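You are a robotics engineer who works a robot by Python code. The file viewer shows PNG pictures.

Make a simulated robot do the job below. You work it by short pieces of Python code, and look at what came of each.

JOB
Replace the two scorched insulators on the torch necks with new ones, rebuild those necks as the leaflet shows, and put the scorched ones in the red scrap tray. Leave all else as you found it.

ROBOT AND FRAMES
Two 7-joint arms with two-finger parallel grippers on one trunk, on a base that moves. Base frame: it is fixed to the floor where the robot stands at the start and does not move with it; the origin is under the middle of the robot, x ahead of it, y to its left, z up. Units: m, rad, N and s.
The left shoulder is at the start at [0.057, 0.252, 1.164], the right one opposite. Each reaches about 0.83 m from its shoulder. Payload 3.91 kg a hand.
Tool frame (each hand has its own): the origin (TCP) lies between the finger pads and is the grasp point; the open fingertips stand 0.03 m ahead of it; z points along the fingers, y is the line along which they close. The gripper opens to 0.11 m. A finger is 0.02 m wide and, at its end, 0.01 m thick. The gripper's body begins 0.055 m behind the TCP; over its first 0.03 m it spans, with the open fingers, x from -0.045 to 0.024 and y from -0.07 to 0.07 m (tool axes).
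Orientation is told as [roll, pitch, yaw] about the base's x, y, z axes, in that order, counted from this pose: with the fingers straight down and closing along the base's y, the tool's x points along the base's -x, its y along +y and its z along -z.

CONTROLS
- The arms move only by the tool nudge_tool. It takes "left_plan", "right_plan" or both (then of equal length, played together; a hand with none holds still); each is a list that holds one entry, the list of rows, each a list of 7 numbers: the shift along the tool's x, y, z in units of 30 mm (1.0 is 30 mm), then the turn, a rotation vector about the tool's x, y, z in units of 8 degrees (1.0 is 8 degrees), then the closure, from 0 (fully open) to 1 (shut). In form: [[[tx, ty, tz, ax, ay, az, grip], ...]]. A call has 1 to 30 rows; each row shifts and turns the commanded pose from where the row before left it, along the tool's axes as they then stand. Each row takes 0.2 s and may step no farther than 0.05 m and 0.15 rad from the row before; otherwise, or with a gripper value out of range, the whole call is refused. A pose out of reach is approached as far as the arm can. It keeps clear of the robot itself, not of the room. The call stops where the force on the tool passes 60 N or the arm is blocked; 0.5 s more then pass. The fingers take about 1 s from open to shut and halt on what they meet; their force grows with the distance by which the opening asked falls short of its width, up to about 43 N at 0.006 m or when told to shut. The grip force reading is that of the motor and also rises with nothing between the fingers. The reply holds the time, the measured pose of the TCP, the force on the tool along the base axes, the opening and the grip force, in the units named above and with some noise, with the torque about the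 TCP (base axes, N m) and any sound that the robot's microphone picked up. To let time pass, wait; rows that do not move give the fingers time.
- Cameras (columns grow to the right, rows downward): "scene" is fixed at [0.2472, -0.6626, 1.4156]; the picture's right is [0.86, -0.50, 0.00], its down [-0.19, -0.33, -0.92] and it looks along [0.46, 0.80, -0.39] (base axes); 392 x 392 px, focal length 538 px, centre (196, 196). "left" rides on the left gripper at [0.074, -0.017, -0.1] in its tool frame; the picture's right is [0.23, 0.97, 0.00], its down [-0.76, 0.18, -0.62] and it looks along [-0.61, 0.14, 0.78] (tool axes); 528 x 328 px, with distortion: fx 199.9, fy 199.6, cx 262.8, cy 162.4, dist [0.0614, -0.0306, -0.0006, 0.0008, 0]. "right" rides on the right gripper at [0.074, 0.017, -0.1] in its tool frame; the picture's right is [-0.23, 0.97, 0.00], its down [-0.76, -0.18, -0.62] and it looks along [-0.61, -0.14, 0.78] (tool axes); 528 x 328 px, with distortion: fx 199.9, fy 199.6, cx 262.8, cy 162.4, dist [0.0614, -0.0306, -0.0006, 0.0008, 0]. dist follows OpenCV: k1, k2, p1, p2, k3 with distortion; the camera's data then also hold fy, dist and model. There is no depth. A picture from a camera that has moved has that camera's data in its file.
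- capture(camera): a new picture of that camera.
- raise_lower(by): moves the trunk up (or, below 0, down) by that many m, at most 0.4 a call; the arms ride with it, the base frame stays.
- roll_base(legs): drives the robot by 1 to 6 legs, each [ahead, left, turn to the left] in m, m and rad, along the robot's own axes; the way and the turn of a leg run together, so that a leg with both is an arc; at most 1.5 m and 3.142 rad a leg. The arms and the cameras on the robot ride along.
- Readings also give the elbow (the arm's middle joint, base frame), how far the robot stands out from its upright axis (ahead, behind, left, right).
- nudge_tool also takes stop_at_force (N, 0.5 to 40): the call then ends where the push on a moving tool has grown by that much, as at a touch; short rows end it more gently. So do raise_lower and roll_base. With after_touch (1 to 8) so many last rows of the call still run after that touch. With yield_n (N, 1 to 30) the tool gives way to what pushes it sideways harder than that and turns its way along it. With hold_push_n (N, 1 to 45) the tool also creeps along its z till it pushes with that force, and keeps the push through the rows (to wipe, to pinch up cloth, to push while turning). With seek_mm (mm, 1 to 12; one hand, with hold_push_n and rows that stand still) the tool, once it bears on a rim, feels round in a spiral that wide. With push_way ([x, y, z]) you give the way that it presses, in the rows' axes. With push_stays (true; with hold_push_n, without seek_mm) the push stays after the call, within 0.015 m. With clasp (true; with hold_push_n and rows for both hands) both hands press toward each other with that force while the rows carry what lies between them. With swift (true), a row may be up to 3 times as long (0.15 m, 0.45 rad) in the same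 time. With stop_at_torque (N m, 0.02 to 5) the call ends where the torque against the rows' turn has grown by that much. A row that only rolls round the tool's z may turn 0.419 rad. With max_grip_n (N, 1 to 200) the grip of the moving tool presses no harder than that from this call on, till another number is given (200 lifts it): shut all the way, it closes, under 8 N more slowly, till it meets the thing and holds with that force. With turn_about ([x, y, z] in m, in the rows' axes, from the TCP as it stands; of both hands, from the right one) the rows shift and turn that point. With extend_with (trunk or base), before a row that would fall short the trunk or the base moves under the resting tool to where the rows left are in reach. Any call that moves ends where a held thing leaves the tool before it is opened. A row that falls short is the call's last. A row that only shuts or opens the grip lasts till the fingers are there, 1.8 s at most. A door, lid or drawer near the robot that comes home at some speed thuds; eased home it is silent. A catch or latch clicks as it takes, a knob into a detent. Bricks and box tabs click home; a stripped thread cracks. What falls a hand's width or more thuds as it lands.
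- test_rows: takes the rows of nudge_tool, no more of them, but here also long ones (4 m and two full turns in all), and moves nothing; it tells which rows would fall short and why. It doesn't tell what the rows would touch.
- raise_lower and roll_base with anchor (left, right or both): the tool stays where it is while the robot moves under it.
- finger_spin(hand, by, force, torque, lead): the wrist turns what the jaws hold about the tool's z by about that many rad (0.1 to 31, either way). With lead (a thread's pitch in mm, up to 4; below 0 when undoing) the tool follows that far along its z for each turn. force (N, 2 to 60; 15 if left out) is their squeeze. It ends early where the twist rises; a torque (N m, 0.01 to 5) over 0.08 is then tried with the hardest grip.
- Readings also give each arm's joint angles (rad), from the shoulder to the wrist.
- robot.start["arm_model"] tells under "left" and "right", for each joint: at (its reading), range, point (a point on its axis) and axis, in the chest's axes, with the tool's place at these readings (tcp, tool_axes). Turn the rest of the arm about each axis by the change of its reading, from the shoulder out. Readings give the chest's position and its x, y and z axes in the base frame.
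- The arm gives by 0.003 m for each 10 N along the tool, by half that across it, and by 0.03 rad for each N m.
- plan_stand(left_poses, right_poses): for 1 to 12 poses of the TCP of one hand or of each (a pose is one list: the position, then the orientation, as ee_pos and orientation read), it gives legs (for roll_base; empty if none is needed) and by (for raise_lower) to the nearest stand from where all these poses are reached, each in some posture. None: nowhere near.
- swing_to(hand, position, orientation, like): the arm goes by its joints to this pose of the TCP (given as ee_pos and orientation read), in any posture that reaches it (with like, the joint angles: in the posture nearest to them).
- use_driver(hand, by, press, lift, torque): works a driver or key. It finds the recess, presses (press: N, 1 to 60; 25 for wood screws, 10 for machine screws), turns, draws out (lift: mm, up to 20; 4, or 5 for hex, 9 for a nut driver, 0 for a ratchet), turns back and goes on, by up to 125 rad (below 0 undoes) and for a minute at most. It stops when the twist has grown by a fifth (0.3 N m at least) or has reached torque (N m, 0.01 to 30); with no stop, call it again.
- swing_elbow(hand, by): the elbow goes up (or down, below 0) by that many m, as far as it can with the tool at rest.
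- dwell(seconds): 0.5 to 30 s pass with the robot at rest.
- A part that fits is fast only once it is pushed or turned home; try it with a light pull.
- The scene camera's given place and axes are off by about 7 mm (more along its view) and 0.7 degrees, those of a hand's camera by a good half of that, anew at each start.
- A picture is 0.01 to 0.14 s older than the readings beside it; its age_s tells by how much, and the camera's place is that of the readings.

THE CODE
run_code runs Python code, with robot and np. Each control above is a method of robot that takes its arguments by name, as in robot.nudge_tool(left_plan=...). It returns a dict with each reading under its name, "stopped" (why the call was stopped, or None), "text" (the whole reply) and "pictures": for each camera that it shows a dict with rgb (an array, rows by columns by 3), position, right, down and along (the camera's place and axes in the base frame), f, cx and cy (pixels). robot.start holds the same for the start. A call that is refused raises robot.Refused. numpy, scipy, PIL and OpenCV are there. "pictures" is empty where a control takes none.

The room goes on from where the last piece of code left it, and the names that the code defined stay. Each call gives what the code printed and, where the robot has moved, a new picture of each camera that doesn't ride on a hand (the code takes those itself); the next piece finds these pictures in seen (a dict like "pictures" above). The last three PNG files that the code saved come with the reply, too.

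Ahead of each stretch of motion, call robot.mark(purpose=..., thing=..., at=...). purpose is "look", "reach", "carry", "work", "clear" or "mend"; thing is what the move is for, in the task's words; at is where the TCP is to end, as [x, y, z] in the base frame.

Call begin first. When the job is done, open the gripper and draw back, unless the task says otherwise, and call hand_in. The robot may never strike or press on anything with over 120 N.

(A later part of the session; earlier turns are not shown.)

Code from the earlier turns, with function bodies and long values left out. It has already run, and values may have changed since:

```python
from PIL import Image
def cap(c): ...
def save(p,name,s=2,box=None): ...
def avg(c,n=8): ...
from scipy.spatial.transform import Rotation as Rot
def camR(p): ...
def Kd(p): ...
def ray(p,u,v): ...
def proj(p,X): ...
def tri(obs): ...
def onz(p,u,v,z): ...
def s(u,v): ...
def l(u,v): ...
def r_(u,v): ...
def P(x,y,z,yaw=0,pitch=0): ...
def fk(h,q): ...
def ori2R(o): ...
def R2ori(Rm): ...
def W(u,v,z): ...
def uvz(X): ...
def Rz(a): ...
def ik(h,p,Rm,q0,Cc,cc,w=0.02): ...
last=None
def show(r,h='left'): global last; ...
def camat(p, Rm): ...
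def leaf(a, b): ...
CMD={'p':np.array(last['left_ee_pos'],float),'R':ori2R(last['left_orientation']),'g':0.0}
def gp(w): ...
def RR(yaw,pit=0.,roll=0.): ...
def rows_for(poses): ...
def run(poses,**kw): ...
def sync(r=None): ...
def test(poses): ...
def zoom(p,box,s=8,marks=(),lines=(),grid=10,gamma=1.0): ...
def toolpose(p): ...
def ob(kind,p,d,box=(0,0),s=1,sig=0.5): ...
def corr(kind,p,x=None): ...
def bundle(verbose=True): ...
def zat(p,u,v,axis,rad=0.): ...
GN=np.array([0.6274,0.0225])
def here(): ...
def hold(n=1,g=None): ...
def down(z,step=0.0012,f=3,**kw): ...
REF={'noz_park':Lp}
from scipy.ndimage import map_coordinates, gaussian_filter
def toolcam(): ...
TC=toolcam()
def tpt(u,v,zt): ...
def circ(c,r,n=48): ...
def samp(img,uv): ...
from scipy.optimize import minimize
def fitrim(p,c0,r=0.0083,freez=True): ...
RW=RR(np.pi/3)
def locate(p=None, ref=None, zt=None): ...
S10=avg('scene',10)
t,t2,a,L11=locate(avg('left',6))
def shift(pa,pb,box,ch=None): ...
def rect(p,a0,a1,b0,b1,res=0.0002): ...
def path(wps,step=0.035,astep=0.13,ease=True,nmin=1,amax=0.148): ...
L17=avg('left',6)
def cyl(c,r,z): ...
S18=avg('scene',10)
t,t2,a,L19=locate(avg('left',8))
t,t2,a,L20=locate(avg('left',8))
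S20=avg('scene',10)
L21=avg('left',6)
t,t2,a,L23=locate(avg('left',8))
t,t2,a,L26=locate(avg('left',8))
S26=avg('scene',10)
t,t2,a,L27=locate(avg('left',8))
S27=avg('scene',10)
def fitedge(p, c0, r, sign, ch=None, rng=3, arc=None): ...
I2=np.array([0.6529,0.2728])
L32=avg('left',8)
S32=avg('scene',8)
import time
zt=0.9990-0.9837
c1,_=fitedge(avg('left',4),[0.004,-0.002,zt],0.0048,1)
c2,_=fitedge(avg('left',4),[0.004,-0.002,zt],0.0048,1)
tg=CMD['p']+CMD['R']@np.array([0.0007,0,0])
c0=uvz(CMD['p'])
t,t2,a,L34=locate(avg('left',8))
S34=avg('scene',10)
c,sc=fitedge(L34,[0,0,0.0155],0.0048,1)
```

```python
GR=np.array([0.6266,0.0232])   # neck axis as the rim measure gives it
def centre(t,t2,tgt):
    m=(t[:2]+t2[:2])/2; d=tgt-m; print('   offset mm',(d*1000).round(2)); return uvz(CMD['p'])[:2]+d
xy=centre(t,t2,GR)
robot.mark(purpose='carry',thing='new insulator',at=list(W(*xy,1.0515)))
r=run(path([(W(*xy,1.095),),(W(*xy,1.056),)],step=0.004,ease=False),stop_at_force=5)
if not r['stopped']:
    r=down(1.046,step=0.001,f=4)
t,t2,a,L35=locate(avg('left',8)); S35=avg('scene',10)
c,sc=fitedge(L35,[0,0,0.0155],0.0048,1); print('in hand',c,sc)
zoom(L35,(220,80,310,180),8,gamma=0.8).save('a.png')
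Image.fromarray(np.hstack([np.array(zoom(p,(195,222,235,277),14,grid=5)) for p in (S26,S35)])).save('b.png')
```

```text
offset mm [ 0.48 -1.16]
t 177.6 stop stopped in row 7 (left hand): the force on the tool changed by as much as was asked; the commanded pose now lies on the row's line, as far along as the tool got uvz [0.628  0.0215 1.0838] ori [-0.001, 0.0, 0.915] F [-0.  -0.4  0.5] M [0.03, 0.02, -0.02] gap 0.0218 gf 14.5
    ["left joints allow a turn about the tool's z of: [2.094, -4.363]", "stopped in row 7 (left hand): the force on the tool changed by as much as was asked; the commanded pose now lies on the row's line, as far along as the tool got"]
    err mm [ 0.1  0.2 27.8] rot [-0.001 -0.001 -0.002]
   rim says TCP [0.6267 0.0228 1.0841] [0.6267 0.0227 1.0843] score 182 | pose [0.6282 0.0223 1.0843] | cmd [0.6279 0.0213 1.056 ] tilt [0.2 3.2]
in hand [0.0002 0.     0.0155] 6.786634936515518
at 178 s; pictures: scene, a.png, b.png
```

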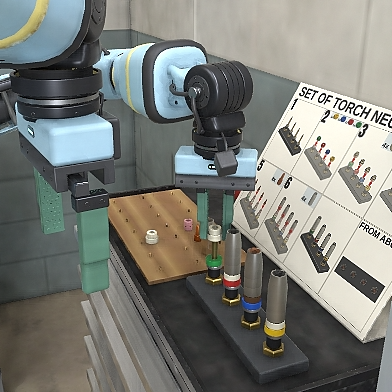

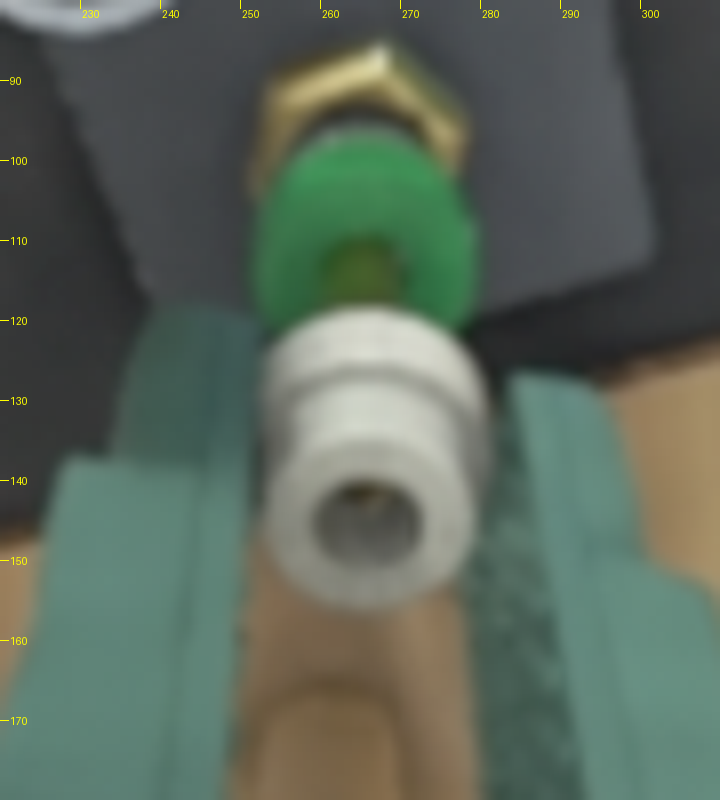

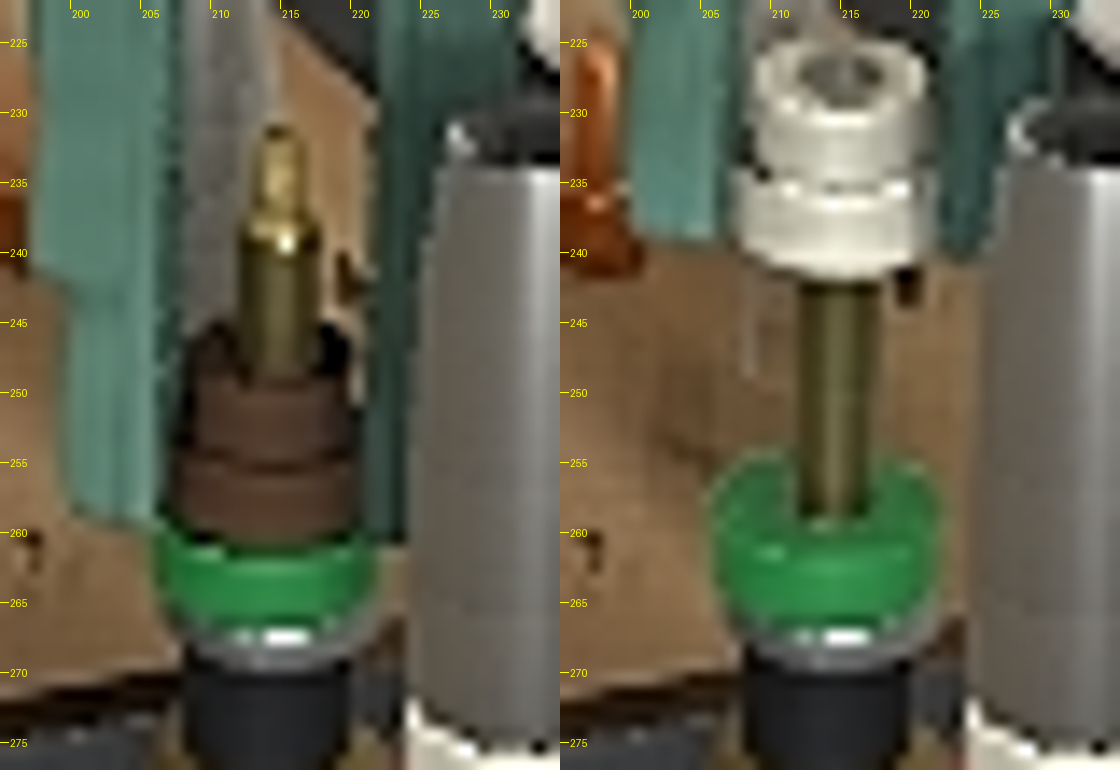

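```python
def fitarc(p,c0,r,sign,ch,a0,a1,rng=2.5,fitr=False):
    img=np.asarray(p['rgb']).astype(float)@np.array(ch,float); an=np.radians(np.linspace(a0,a1,50))
    def cc(c,r): return np.c_[c[0]+r*np.cos(an),c[1]+r*np.sin(an),np.full(len(an),c[2])]
    def f(x):
        c=np.array([x[0]/1000,x[1]/1000,c0[2]]); rr=r+(x[2]/1000 if fitr else 0)
        d=samp(img,proj(TC,cc(c,rr+0.0007)))-samp(img,proj(TC,cc(c,rr-0.0007)))
        return -sign*np.mean(np.sign(d)*np.sqrt(np.abs(d)))
    best=min(((f(np.r_[np.array(c0[:2])*1000+[i,j],0]),i,j) for i in np.arange(-rng,rng+.1,.5) for j in np.arange(-rng,rng+.1,.5)))
    x0=np.r_[np.array(c0[:2])*1000+best[1:],0]
    so=minimize(f,x0,method='Nelder-Mead',options=dict(initial_simplex=x0+np.vstack([np.zeros(3),np.diag([.3,.3,.3])]),xatol=.01,fatol=.001))
    return np.r_[so.x[:2]/1000,c0[2]],r+(so.x[2]/1000 if fitr else 0),-so.fun
G=[-1,1.5,-0.5]
for nm,p,z in [('L19',L19,1.0702),('L23',L23,1.058),('L26',L26,1.0499),('L27',L27,1.1053),('L34',L34,1.1013),('L35',L35,1.0842)]:
    c,rr,sc=fitarc(p,[0,0,z-1.0085],0.012,-1,G,-70,70); print(nm,'ring low edge',(c*1000).round(2),round(sc,1))
print('stud',tpt(266.3,141.8,1.0842-1.0615),tpt(265.6,166.8,1.0499-1.0615),tpt(265.7,159.8,1.058-1.0615),tpt(266.9,149.5,1.0702-1.0615))
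for nm,p,zt in [('old',L27,0.0136),('new',L34,0.0157),('new',L35,0.0157)]:
    sg=1 if nm=='old' else -1
    print(nm,fitedge(p,[0,0,zt],0.0048,1),fitarc(p,[0,0,zt+0.018],0.011,-1,[1,-1,0] if nm=='old' else [1,0,1],-60,60))
a,b=toolpose(L35)
zoom(L35,(240,85,292,165),14,gamma=0.8,lines=[proj(TC,circ([0.0002,0,0.0157],0.0048)),proj(TC,circ([0.0002,0,0.0337],0.011)),proj(TC,circ([0.0,0,1.0842-1.018],0.004)),proj(TC,circ([0.0,0,1.0842-1.018],0.012)),proj(TC,circ([0.0,0,1.0842-1.0615],0.002))]).save('a.png')
zoom(L26,(240,95,292,180),14,gamma=0.8,lines=[proj(TC,circ([0.0002,0,0.0136],0.0048)),proj(TC,circ([0.0002,0,0.0319],0.0105)),proj(TC,circ([0.0,0,1.0499-1.051],0.004)),proj(TC,circ([0.0,0,1.0499-1.018],0.012)),proj(TC,circ([0.0,0,1.0499-1.0615],0.002))]).save('b.png')
```

```text
L19 ring low edge [ 0.33  1.29 61.7 ] 6.1
L23 ring low edge [ 1.08  0.23 49.5 ] 6.3
L26 ring low edge [ 0.17  0.36 41.4 ] 6.6
L27 ring low edge [-0.14  0.36 96.8 ] 6.3
L34 ring low edge [ 1.3  -0.75 92.8 ] 6.2
L35 ring low edge [ 0.09  0.69 75.7 ] 6.6
stud [-0.0012  0.0007  0.0227] [ 0.003  -0.0014 -0.0116] [ 0.002  -0.001  -0.0035] [0.0016 0.0002 0.0087]
old (array([ 0.0002, -0.0001,  0.0136]), np.float64(3.4628872917375286)) (array([ 0.0025, -0.002 ,  0.0316]), 0.011, np.float64(2.6499337868114132))
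new (array([0.    , 0.0001, 0.0157]), np.float64(6.444229314866255)) (array([ 0.0009, -0.    ,  0.0337]), 0.011, np.float64(12.951049628558923))
new (array([0.0001, 0.0001, 0.0157]), np.float64(6.783252650613469)) (array([0.0008, 0.0001, 0.0337]), 0.011, np.float64(14.060243686903288))
at 178 s; pictures: a.png, b.png
```

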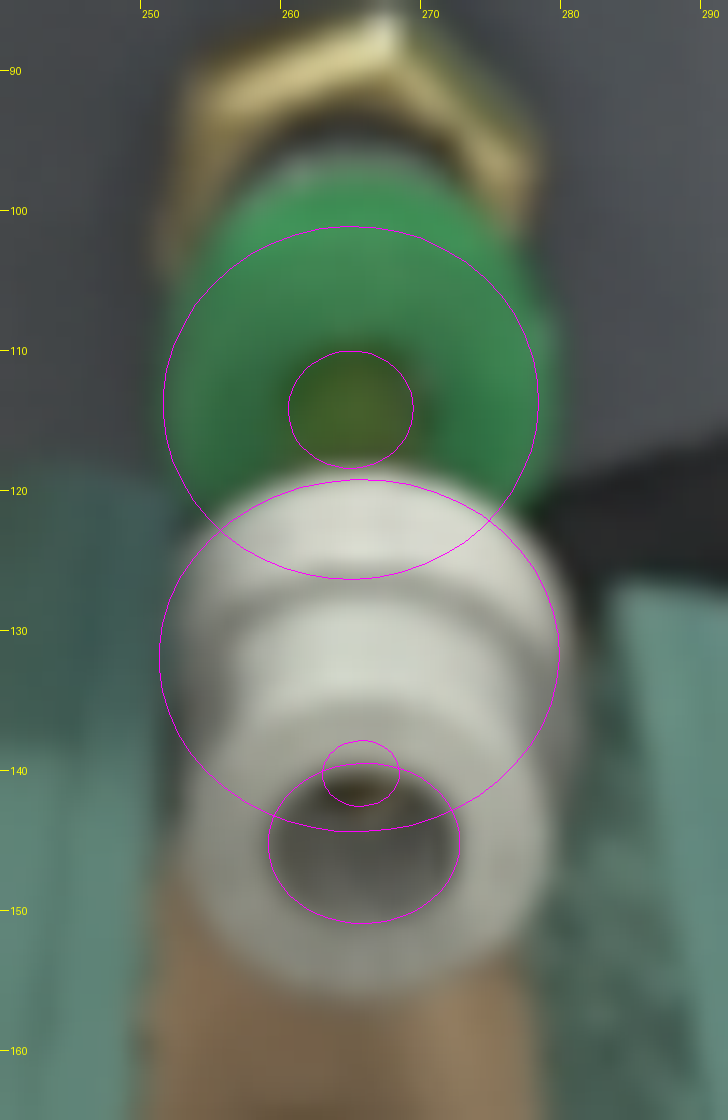

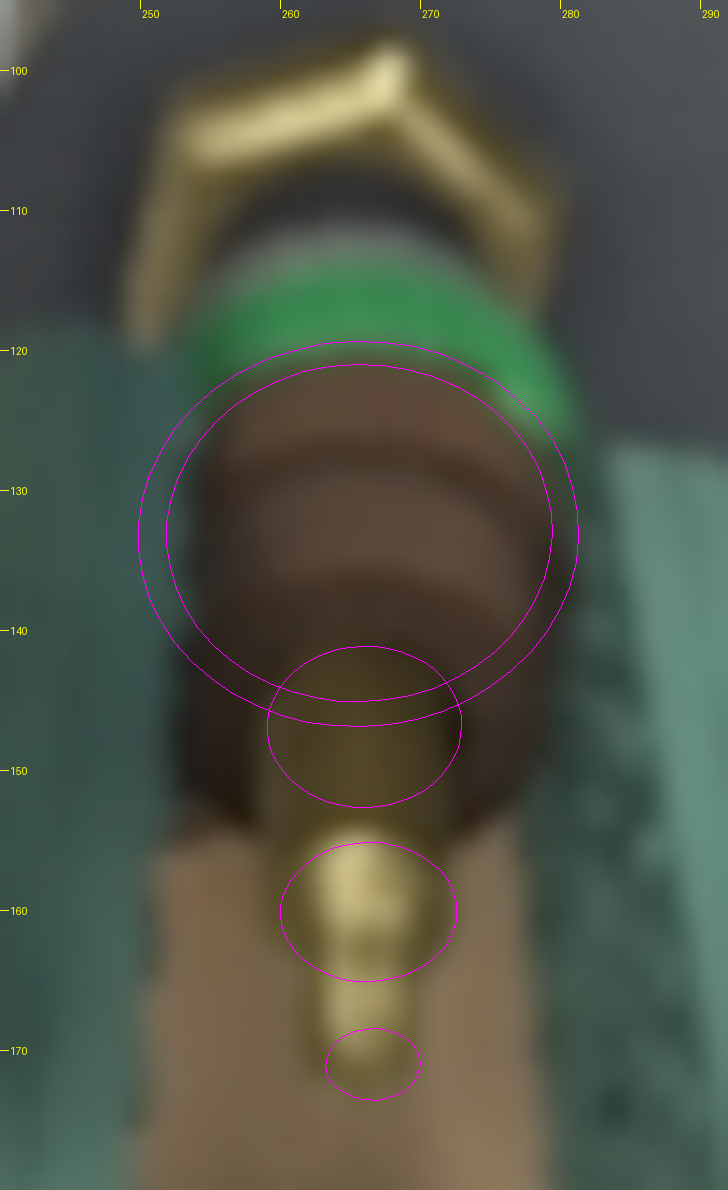

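```python
CMD['p'][2]=1.0840
r=run(hold(3),hold_push_n=8,seek_mm=2)
t,t2,a,L36=locate(avg('left',8)); S36=avg('scene',10)
c,sc=fitedge(L36,[0,0,0.0157],0.0048,1); print('in hand',c,sc)
print(fitarc(L36,[0,0,t[2]-1.0085],0.012,-1,G,-70,70))
zoom(L36,(220,80,310,180),8,gamma=0.8).save('a.png')
Image.fromarray(np.hstack([np.array(zoom(p,(195,222,235,277),14,grid=5)) for p in (S26,S36)])).save('b.png')
```

```text
t 198.0 stop None uvz [0.6279 0.0231 1.0497] ori [-0.001, -0.004, 0.91] F [-1.6  4.3  8.9] M [0.13, 0.02, 0.0] gap 0.0214 gf 16.0
    ['left_mean force: [1.09, 2.16, 6.66]', "left joints allow a turn about the tool's z of: [2.094, -4.363]", 'the left tool went since the first touch: [0.0006, 0.0, -0.0011]']
    err mm [  0.    1.8 -34.3] rot [ 0.003 -0.003 -0.007]
   rim says TCP [0.6273 0.0228 1.0491] [0.6275 0.023  1.0485] score 157 | pose [0.6274 0.0232 1.0485] | cmd [0.6279 0.0213 1.084 ] tilt [1.8 3.6]
in hand [-0.0007  0.0002  0.0157] 3.5346273581716456
(array([0.0005, 0.0003, 0.0406]), 0.012, np.float64(6.319684479415339))
at 198 s; pictures: scene, a.png, b.png
```

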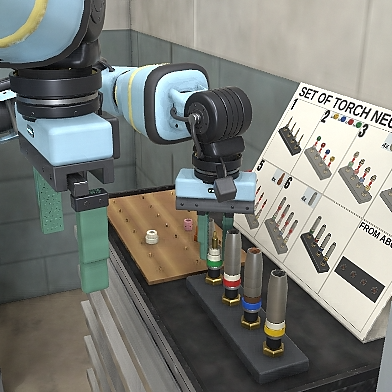

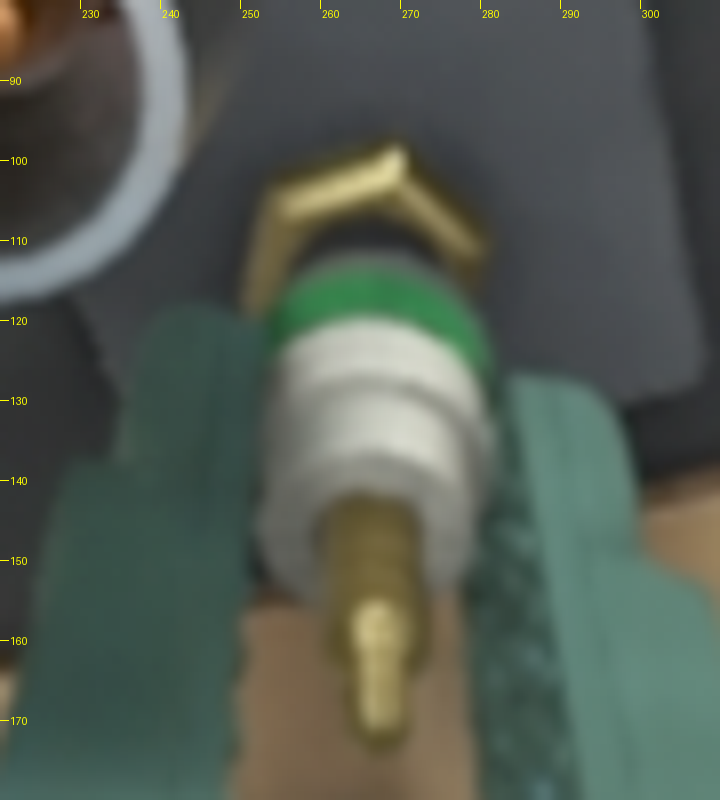

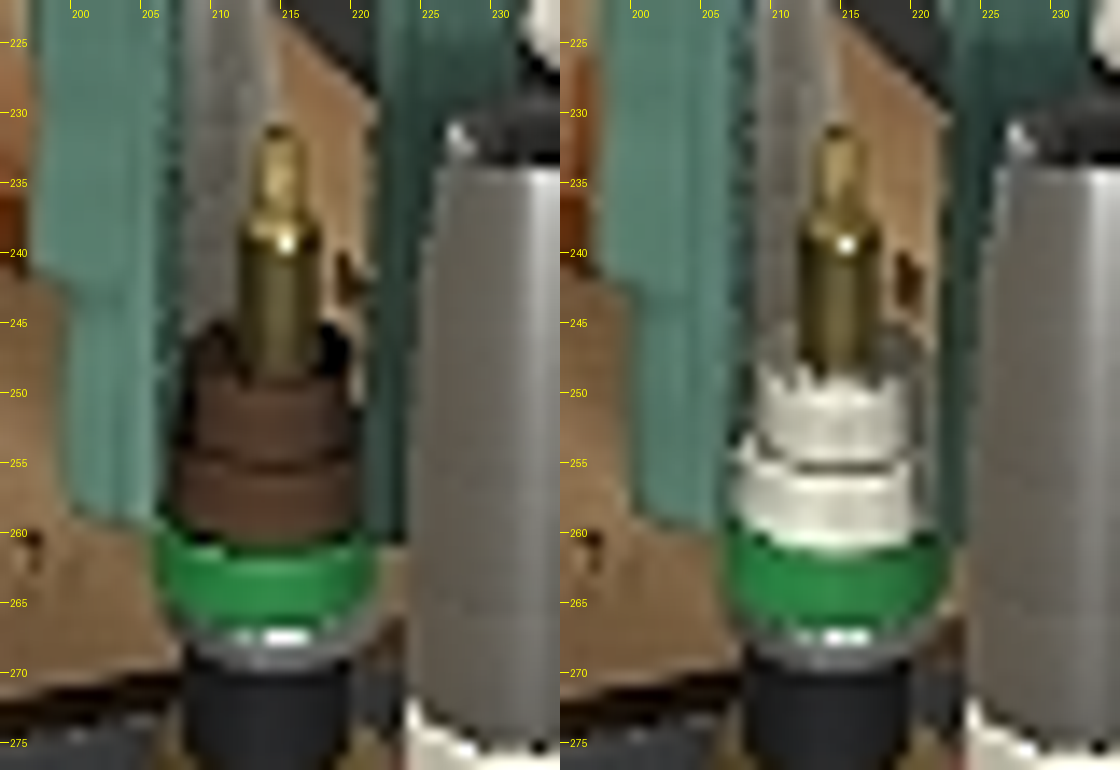

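```python
for n,b_ in dict(nut=(204,274,222,286),ynut=(260,338,286,358)).items(): print(n,shift(S10,S36,b_))
robot.mark(purpose='clear',thing='new insulator',at=list(W(*GN,1.1)))
CMD['p']=W(0.6277,0.0228,1.049); CMD['R']=RR(np.pi/3-0.005,-0.003,-0.001)
r=run(hold(1,gp(0.032)))
t,t2,a,L37=locate(avg('left',6))
CMD['p']=W(*((t+t2+a)/3+[0.0005,-0.0005,0]))
DP=np.array([0.6663,0.2275])
robot.mark(purpose='reach',thing='diffuser of the green neck',at=list(W(*DP,1.0005)))
r=run(path([(W(*GN,1.085),RW),(W(0.633,0.05,1.103),),(W(0.655,0.16,1.085),),(W(0.666,0.223,1.04),None,gp(0.029)),(W(*DP,1.001),)],step=0.032)); here()
L38=avg('left',8); S38=avg('scene',8)
for nm,p in [('held',L20),('held2',L21),('park',REF['dif_park']),('now',L38)]:
    print(nm,fitedge(p,[0,0,0.0175],0.0047,1,ch=[1,0,1]))
Image.fromarray(np.hstack([np.array(zoom(p,(240,105,295,170),10,lines=[proj(TC,[[0,0,-0.02],[0,0,0.08]])])) for p in (L21,L38)])).save('a.png'); zoom(S38,(165,195,245,290),9).save('b.png')
```

```text
nut [-0.01 -0.  ]
ynut [-0.    0.03]
t 199.4 stop None uvz [0.6278 0.0229 1.0501] ori [0.002, -0.002, 0.908] F [-0.8  0.6  0.3] M [0.02, 0.0, 0.0] gap 0.0324 gf 0.0
    ['left_mean force: [-0.07, -0.12, -0.13]', "left joints allow a turn about the tool's z of: [2.094, -4.363]"]
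    err mm [0.1 0.1 1.1] rot [ 0.001  0.003 -0.004]
   rim says TCP [0.6273 0.0226 1.0495] [0.6274 0.0228 1.049 ] score 156 | pose [0.6273 0.023  1.049 ] | cmd [0.6277 0.0228 1.049 ] tilt [0.5 5.7]
t 202.2 stop None uvz [0.6648 0.2261 0.9985] ori [0.0, -0.002, 0.922] F [-0.5  0.5  5.7] M [-0.04, 0.04, -0.02] gap 0.0289 gf 0.0
    ["left joints allow a turn about the tool's z of: [1.745, -4.189]"]
    err mm [-1.5 -1.4 -2.5] rot [ 0.002 -0.001  0.005]
   here [0.6654 0.2265 0.9984] ori [ 0.001  -0.0019 -0.5171] tip [0.6654 0.2266 0.9684]
held (array([-0.0007,  0.0004,  0.0175]), np.float64(6.794917090892846))
held2 (array([-0.0009,  0.0001,  0.0175]), np.float64(6.419215113996973))
park (array([-0.0009,  0.0002,  0.0175]), np.float64(9.127960276428713))
now (array([-0.0044, -0.0001,  0.0175]), np.float64(8.40268064756738))
at 202 s; pictures: scene, a.png, b.png
```

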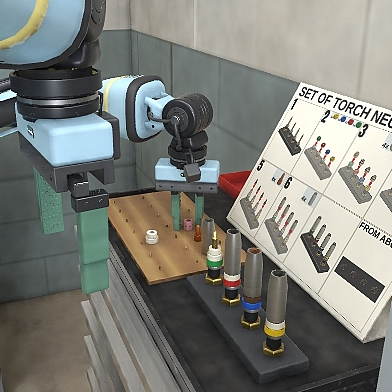

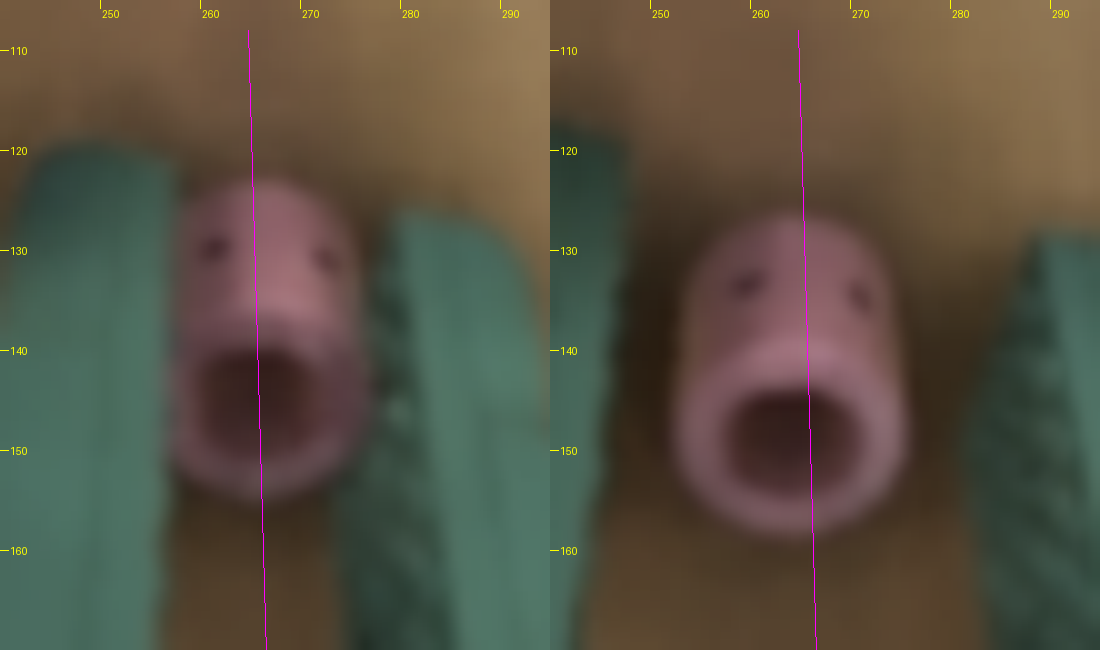

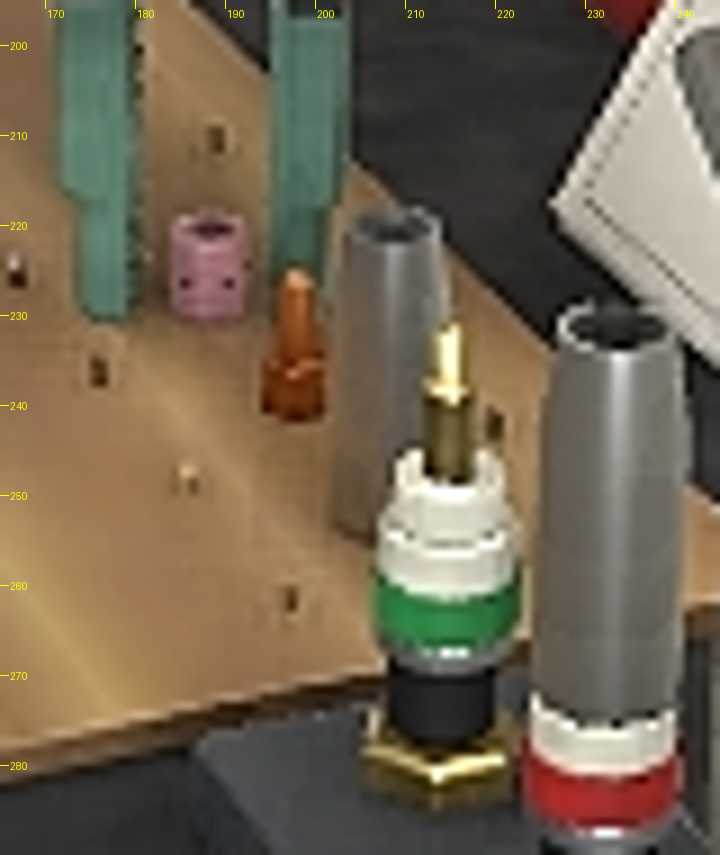

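```python
CMD['p']=W(0.6652,0.2264,0.9968); CMD['R']=RR(np.pi/3+0.005,-0.001,0.0)
tg=CMD['p']+RW@np.array([-0.0026,0,0]); tg[2]=1.0007
p1=CMD['p'].copy(); p1[2]=1.0002
r=run([(p1,CMD['R'],CMD['g']),(tg,RW,gp(0.024))]+[(tg,RW,1.0)]*4,max_grip_n=14); here()
L39=avg('left',8); print(fitedge(L39,[0,0,0.0175],0.0047,1,ch=[1,0,1]))
robot.mark(purpose='carry',thing='diffuser of the green neck',at=list(W(*GN,1.071)))
c0=uvz(CMD['p'])
r=run(path([(W(c0[0],c0[1],1.035),),(W(0.656,0.17,1.085),),(W(0.633,0.055,1.108),),(W(*GN,1.103),)],step=0.032))
t,t2,a,L40=locate(avg('left',8)); S40=avg('scene',10)
print('in hand',fitedge(L40,[0,0,0.0175],0.0047,1,ch=[1,0,1]))
print('ring',fitarc(L40,[0,0,(t[2]+t2[2])/2-1.0085],0.012,-1,G,-70,70))
zoom(L40,(220,60,310,180),8,gamma=0.8,lines=[proj(TC,[[0,0,-0.02],[0,0,0.08]])]).save('a.png')
Image.fromarray(np.hstack([np.array(zoom(p,(195,200,235,270),14,grid=5)) for p in (S20,S40)])).save('b.png')
```

```text
t 204.4 stop None uvz [0.666  0.2277 0.9997] ori [0.0, 0.007, 0.923] F [ 0.5  0.1 -0.2] M [-0.01, 0.03, -0.01] gap 0.0151 gf 11.3
    ['left_mean force: [-0.21, -0.37, 0.22]', "left joints allow a turn about the tool's z of: [1.745, -4.189]"]
    err mm [-0.5 -1.  -1. ] rot [-0.006  0.004  0.006]
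   here [0.6659 0.2275 0.999 ] ori [ 0.0008  0.007  -0.5164] tip [0.6658 0.2274 0.969 ]
(array([-0.0006,  0.0004,  0.0175]), np.float64(6.226276990969995))
t 206.8 stop None uvz [0.6299 0.0216 1.1037] ori [0.003, 0.008, 0.924] F [ 0.5  0.3 -0.1] M [-0.03, 0.02, 0.03] gap 0.0151 gf 11.0
    ["left joints allow a turn about the tool's z of: [2.094, -4.363]"]
    err mm [ 2.5 -0.9  0.7] rot [-0.005  0.007  0.007]
   rim says TCP [0.6289 0.0216 1.1045] [0.6289 0.0216 1.1046] score 184 | pose [0.6307 0.021  1.1046] | cmd [0.6274 0.0225 1.103 ] tilt [-6.9 -4. ]
in hand (array([-0.0005,  0.0006,  0.0175]), np.float64(6.801136997780637))
ring (array([-0.    ,  0.0025,  0.0961]), 0.012, np.float64(5.167301234479703))
at 207 s; pictures: scene, a.png, b.png
```

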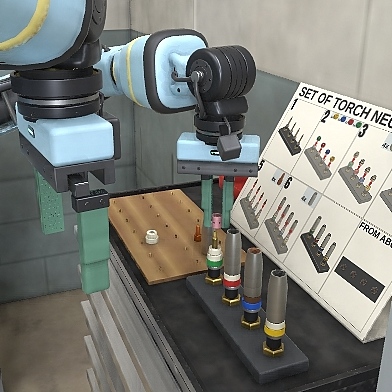

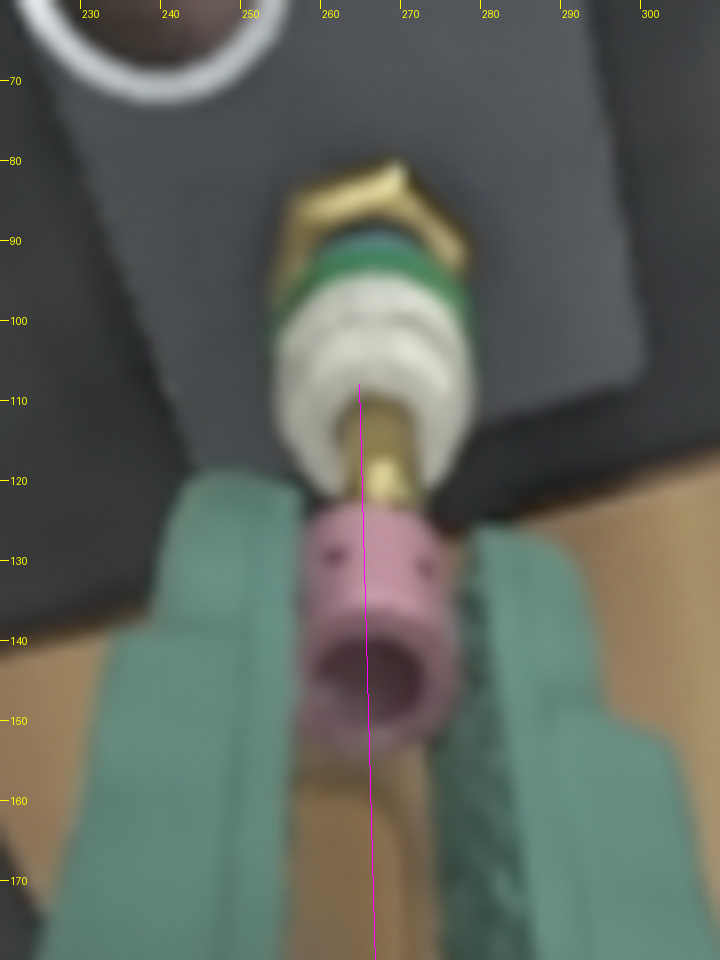

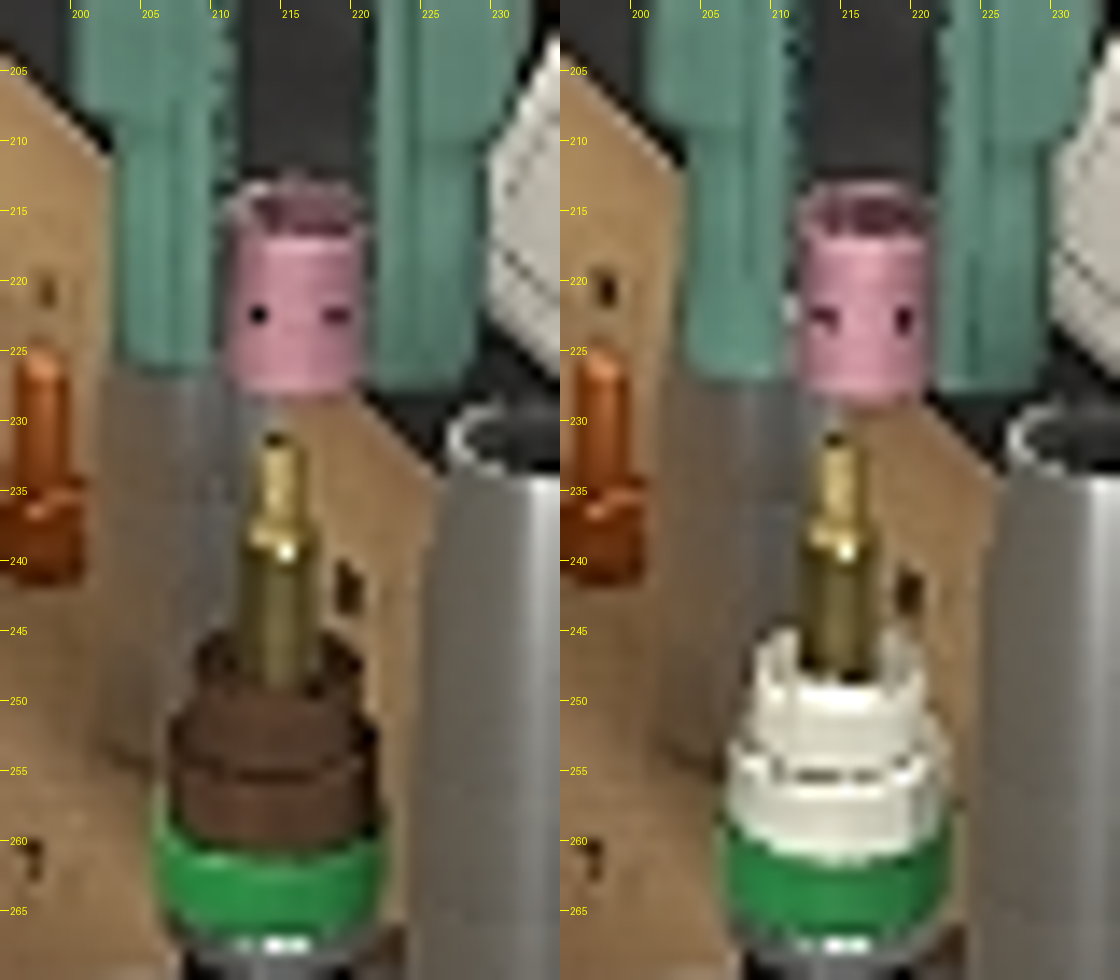

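```python
def fixori(k=0.7):
    # fold the measured tilt into the tracked command so that the next move takes it out
    Rm=Rot.from_matrix([ori2R(last['left_orientation']),toolpose(cap('left'))[1]]).mean().as_matrix()
    e=Rot.from_matrix(Rm@CMD['R'].T).as_rotvec(); CMD['R']=Rot.from_rotvec(k*e).as_matrix()@CMD['R']
fixori(0.8)
GR=np.array([0.6267,0.0232])
xy=centre(t,t2,GR)
r=run(path([(W(*xy,1.098),RW),(W(*xy,1.088),RW)],step=0.004,ease=False),stop_at_force=5)
t,t2,a,L41=locate(avg('left',8)); S41=avg('scene',10)
print('ring',fitarc(L41,[0,0,(t[2]+t2[2])/2-1.0085],0.012,-1,G,-70,70))
zoom(L41,(220,60,310,180),8,gamma=0.8,lines=[proj(TC,[[0,0,-0.02],[0,0,0.08]])]).save('a.png')
zoom(S41,(195,200,235,270),14,grid=5).save('b.png')
```

```text
offset mm [-2.19  1.6 ]
t 208.1 stop None uvz [0.6268 0.0228 1.0885] ori [0.002, 0.0, 0.915] F [-0.7  0.5 -0.6] M [-0.02, 0.03, -0.02] gap 0.0151 gf 11.2
    ["left joints allow a turn about the tool's z of: [2.094, -4.363]"]
    err mm [ 1.6 -1.3  0.5] rot [ 0.001  0.002 -0.002]
   rim says TCP [0.6256 0.023  1.0895] [0.6257 0.023  1.0894] score 180 | pose [0.6256 0.0235 1.0894] | cmd [0.6252 0.0241 1.088 ] tilt [-1.5  4.1]
ring (array([ 0.0001, -0.0012,  0.081 ]), 0.012, np.float64(5.773850137816088))
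at 208 s; pictures: scene, a.png, b.png
```

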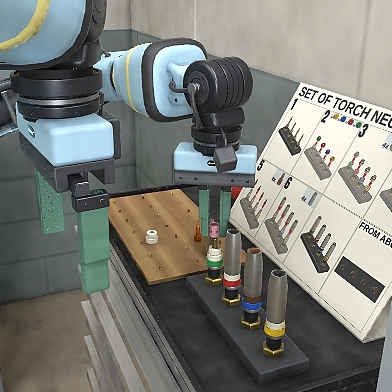

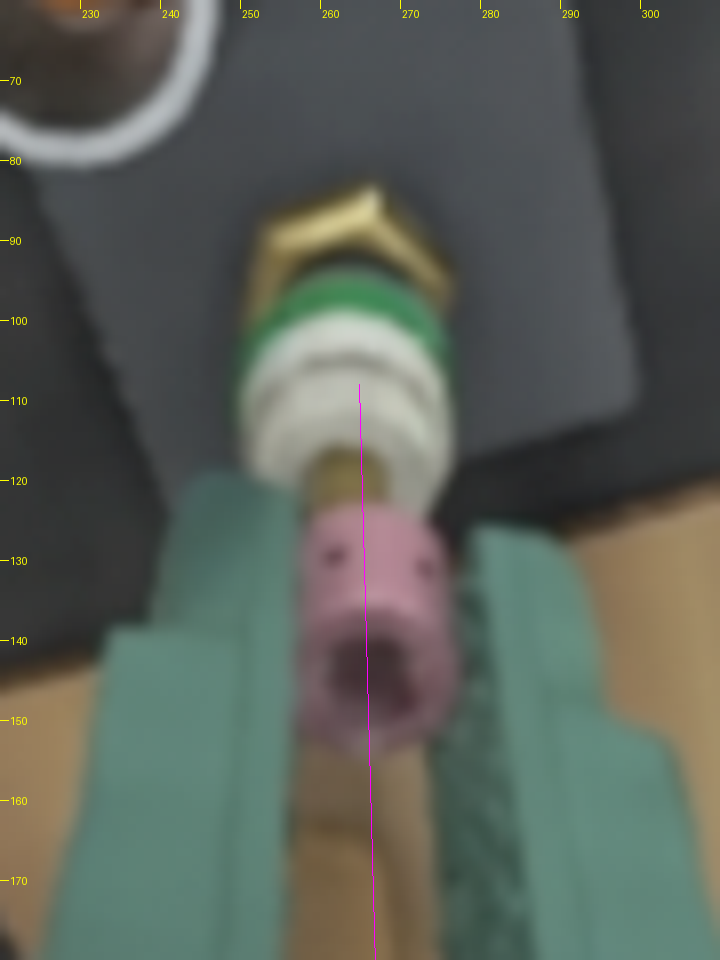

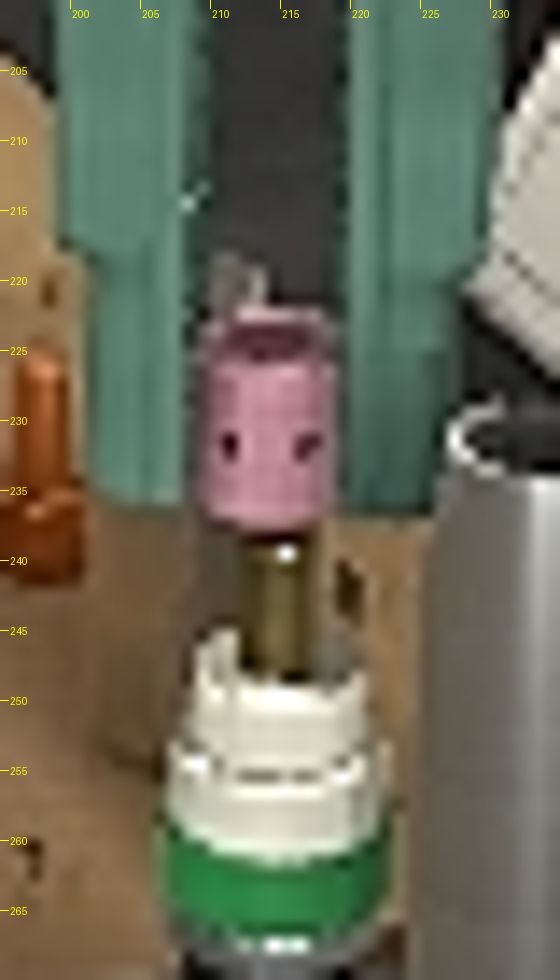

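```python
xy=uvz(CMD['p'])[:2]+[0.00115,-0.0002]
r=run([(W(*xy,1.087),RW,1.0)]+[(W(*xy,z),RW,1.0) for z in np.arange(1.0845,1.0715,-0.0025)],stop_at_force=10)
if not r['stopped']:
    r=down(1.065,step=0.001,f=4)
else: CMD['p'][2]=r['left_ee_pos'][2]
t,t2,a,L42=locate(avg('left',8)); S42=avg('scene',10)
zoom(L42,(220,80,310,180),8,gamma=0.8).save('a.png')
Image.fromarray(np.hstack([np.array(zoom(p,(195,222,235,277),14,grid=5)) for p in (S18,S42)])).save('b.png')
```

```text
t 209.9 stop None uvz [0.6277 0.0226 1.0719] ori [0.002, -0.002, 0.915] F [ 0.5 -0.3  0. ] M [-0.01, 0.03, 0.01] gap 0.0151 gf 11.6
    ["left joints allow a turn about the tool's z of: [2.094, -4.363]"]
    err mm [ 1.3 -1.3 -0.1] rot [ 0.003  0.    -0.002]
t 211.8 stop stopped in row 7 (left hand): the force on the tool changed by as much as was asked; the commanded pose now lies on the row's line, as far along as the tool got uvz [0.6286 0.0227 1.0689] ori [0.002, 0.0, 0.915] F [-1.  -0.4  1.1] M [-0.02, 0.01, 0.02] gap 0.015 gf 11.2
    ["left joints allow a turn about the tool's z of: [2.094, -4.363]", "stopped in row 7 (left hand): the force on the tool changed by as much as was asked; the commanded pose now lies on the row's line, as far along as the tool got"]
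    err mm [ 2.2 -1.2  3.9] rot [ 0.001  0.002 -0.002]
   rim says TCP [0.6271 0.0239 1.0688] [0.627  0.0239 1.0691] score 177 | pose [0.6279 0.0229 1.0691] | cmd [0.6264 0.0239 1.0689] tilt [-2.7  2.4]
at 212 s; pictures: scene, a.png, b.png
```

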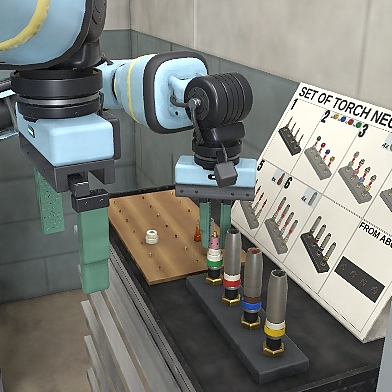

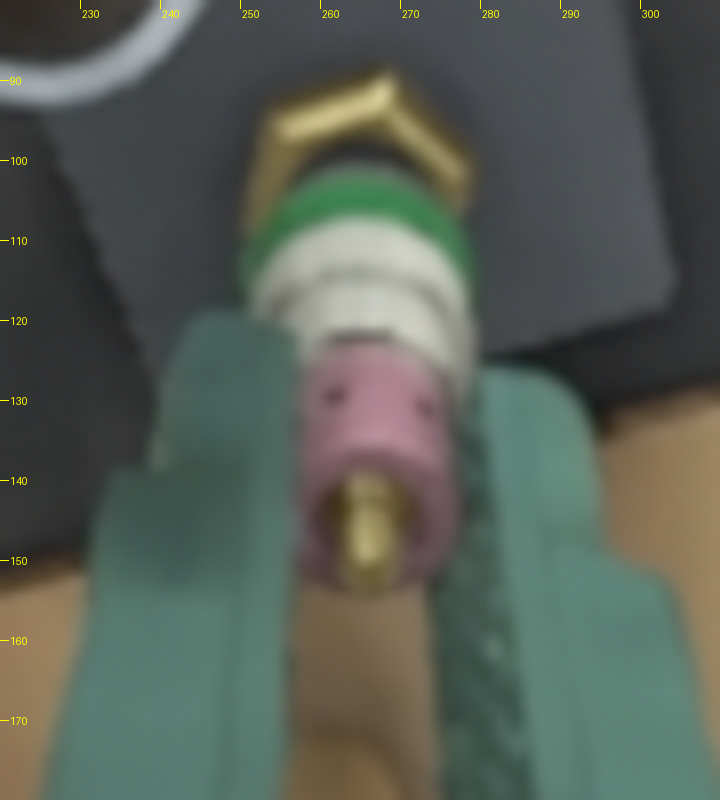

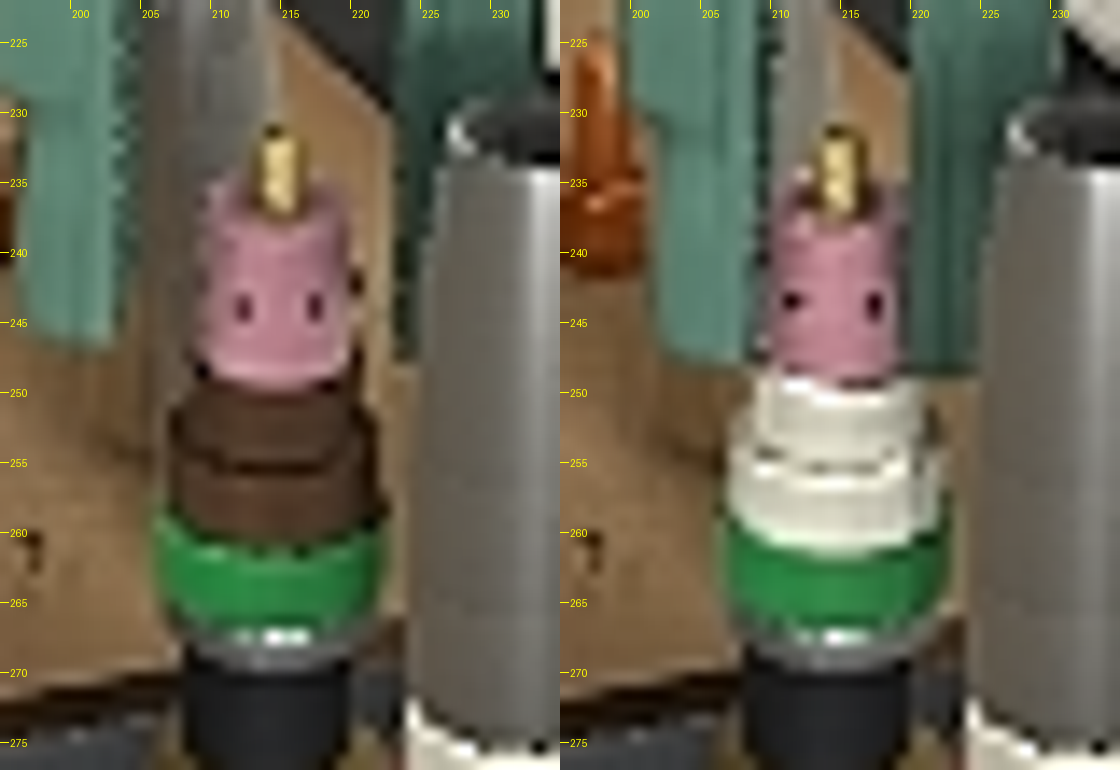

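```python
robot.mark(purpose='clear',thing='diffuser of the green neck',at=list(W(*GN,1.1)))
r=run(hold(1,gp(0.028)))
CMD['p']=W(0.6274,0.0230,1.069)
TP=np.array([0.6650,0.1772])
robot.mark(purpose='reach',thing='contact tip of the green neck',at=list(W(*TP,1.002)))
r=run(path([(W(0.6274,0.0235,1.093),),(W(0.637,0.06,1.102),),(W(0.66,0.155,1.078),),(W(*TP,1.04),None,gp(0.024)),(W(*TP,1.002),)],step=0.03)); a,b=here()
L43=avg('left',8); S43=avg('scene',8)
def tiptop(p,guess=(265,155),w=7):
    img=gaussian_filter(np.asarray(p['rgb']).astype(float).mean(2),0.7); u0,v0=int(guess[0]),int(guess[1])
    sub=img[v0-w:v0+w+1,u0-4:u0+5]; j,i=np.unravel_index(sub.argmax(),sub.shape); v,u=v0-w+j,u0-4+i
    s_=img[v-2:v+3,u-2:u+3]; s_=np.clip(s_-s_.mean(),0,None); yy,xx=np.mgrid[-2:3,-2:3]
    return u+.5+(s_*xx).sum()/s_.sum(),v+.5+(s_*yy).sum()/s_.sum()
for nm,p,z in [('L11',L11,1.085-1.0832),('held',L17,0.9995-0.9966),('park',REF['tip_park'],0.9995-0.9966),('now',L43,(a[2]+r['left_ee_pos'][2])/2-0.9966)]:
    uv=tiptop(p); print(nm,np.round(uv,2),tpt(*uv,z))
Image.fromarray(np.hstack([np.array(zoom(p,(240,105,295,170),10,lines=[proj(TC,[[0,0,-0.02],[0,0,0.08]])])) for p in (L17,L43)])).save('a.png'); zoom(S43,(175,195,245,290),9).save('b.png')
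```

```text
t 212.3 stop None uvz [0.6285 0.0227 1.0689] ori [0.002, 0.0, 0.915] F [-0.  -0.6  0.7] M [0.03, -0.01, 0.01] gap 0.0279 gf 0.1
    ['left_mean force: [0.09, -0.02, 0.03]', "left joints allow a turn about the tool's z of: [2.094, -4.363]"]
    err mm [ 2.1 -1.2  0. ] rot [ 0.001  0.002 -0.002]
t 214.7 stop None uvz [0.6663 0.1766 1.0005] ori [0.002, -0.006, 0.915] F [-0.2 -0.   0.3] M [-0.01, -0.01, 0.0] gap 0.0248 gf 0.0
    ["left joints allow a turn about the tool's z of: [1.745, -4.189]"]
    err mm [ 1.3 -0.6 -1.5] rot [ 0.006 -0.002 -0.002]
   here [0.6658 0.1782 1.0003] ori [ 0.0047 -0.0061 -0.5258] tip [0.6658 0.1784 0.9703]
L11 [266.53 154.62] [ 0.0023 -0.0004  0.0018]
held [266.04 155.51] [ 0.0007 -0.0003  0.0029]
park [264.7  154.65] [ 0.0012 -0.0013  0.0029]
now [268.11 153.64] [0.0019 0.0008 0.0038]
at 215 s; pictures: scene, a.png, b.png
```

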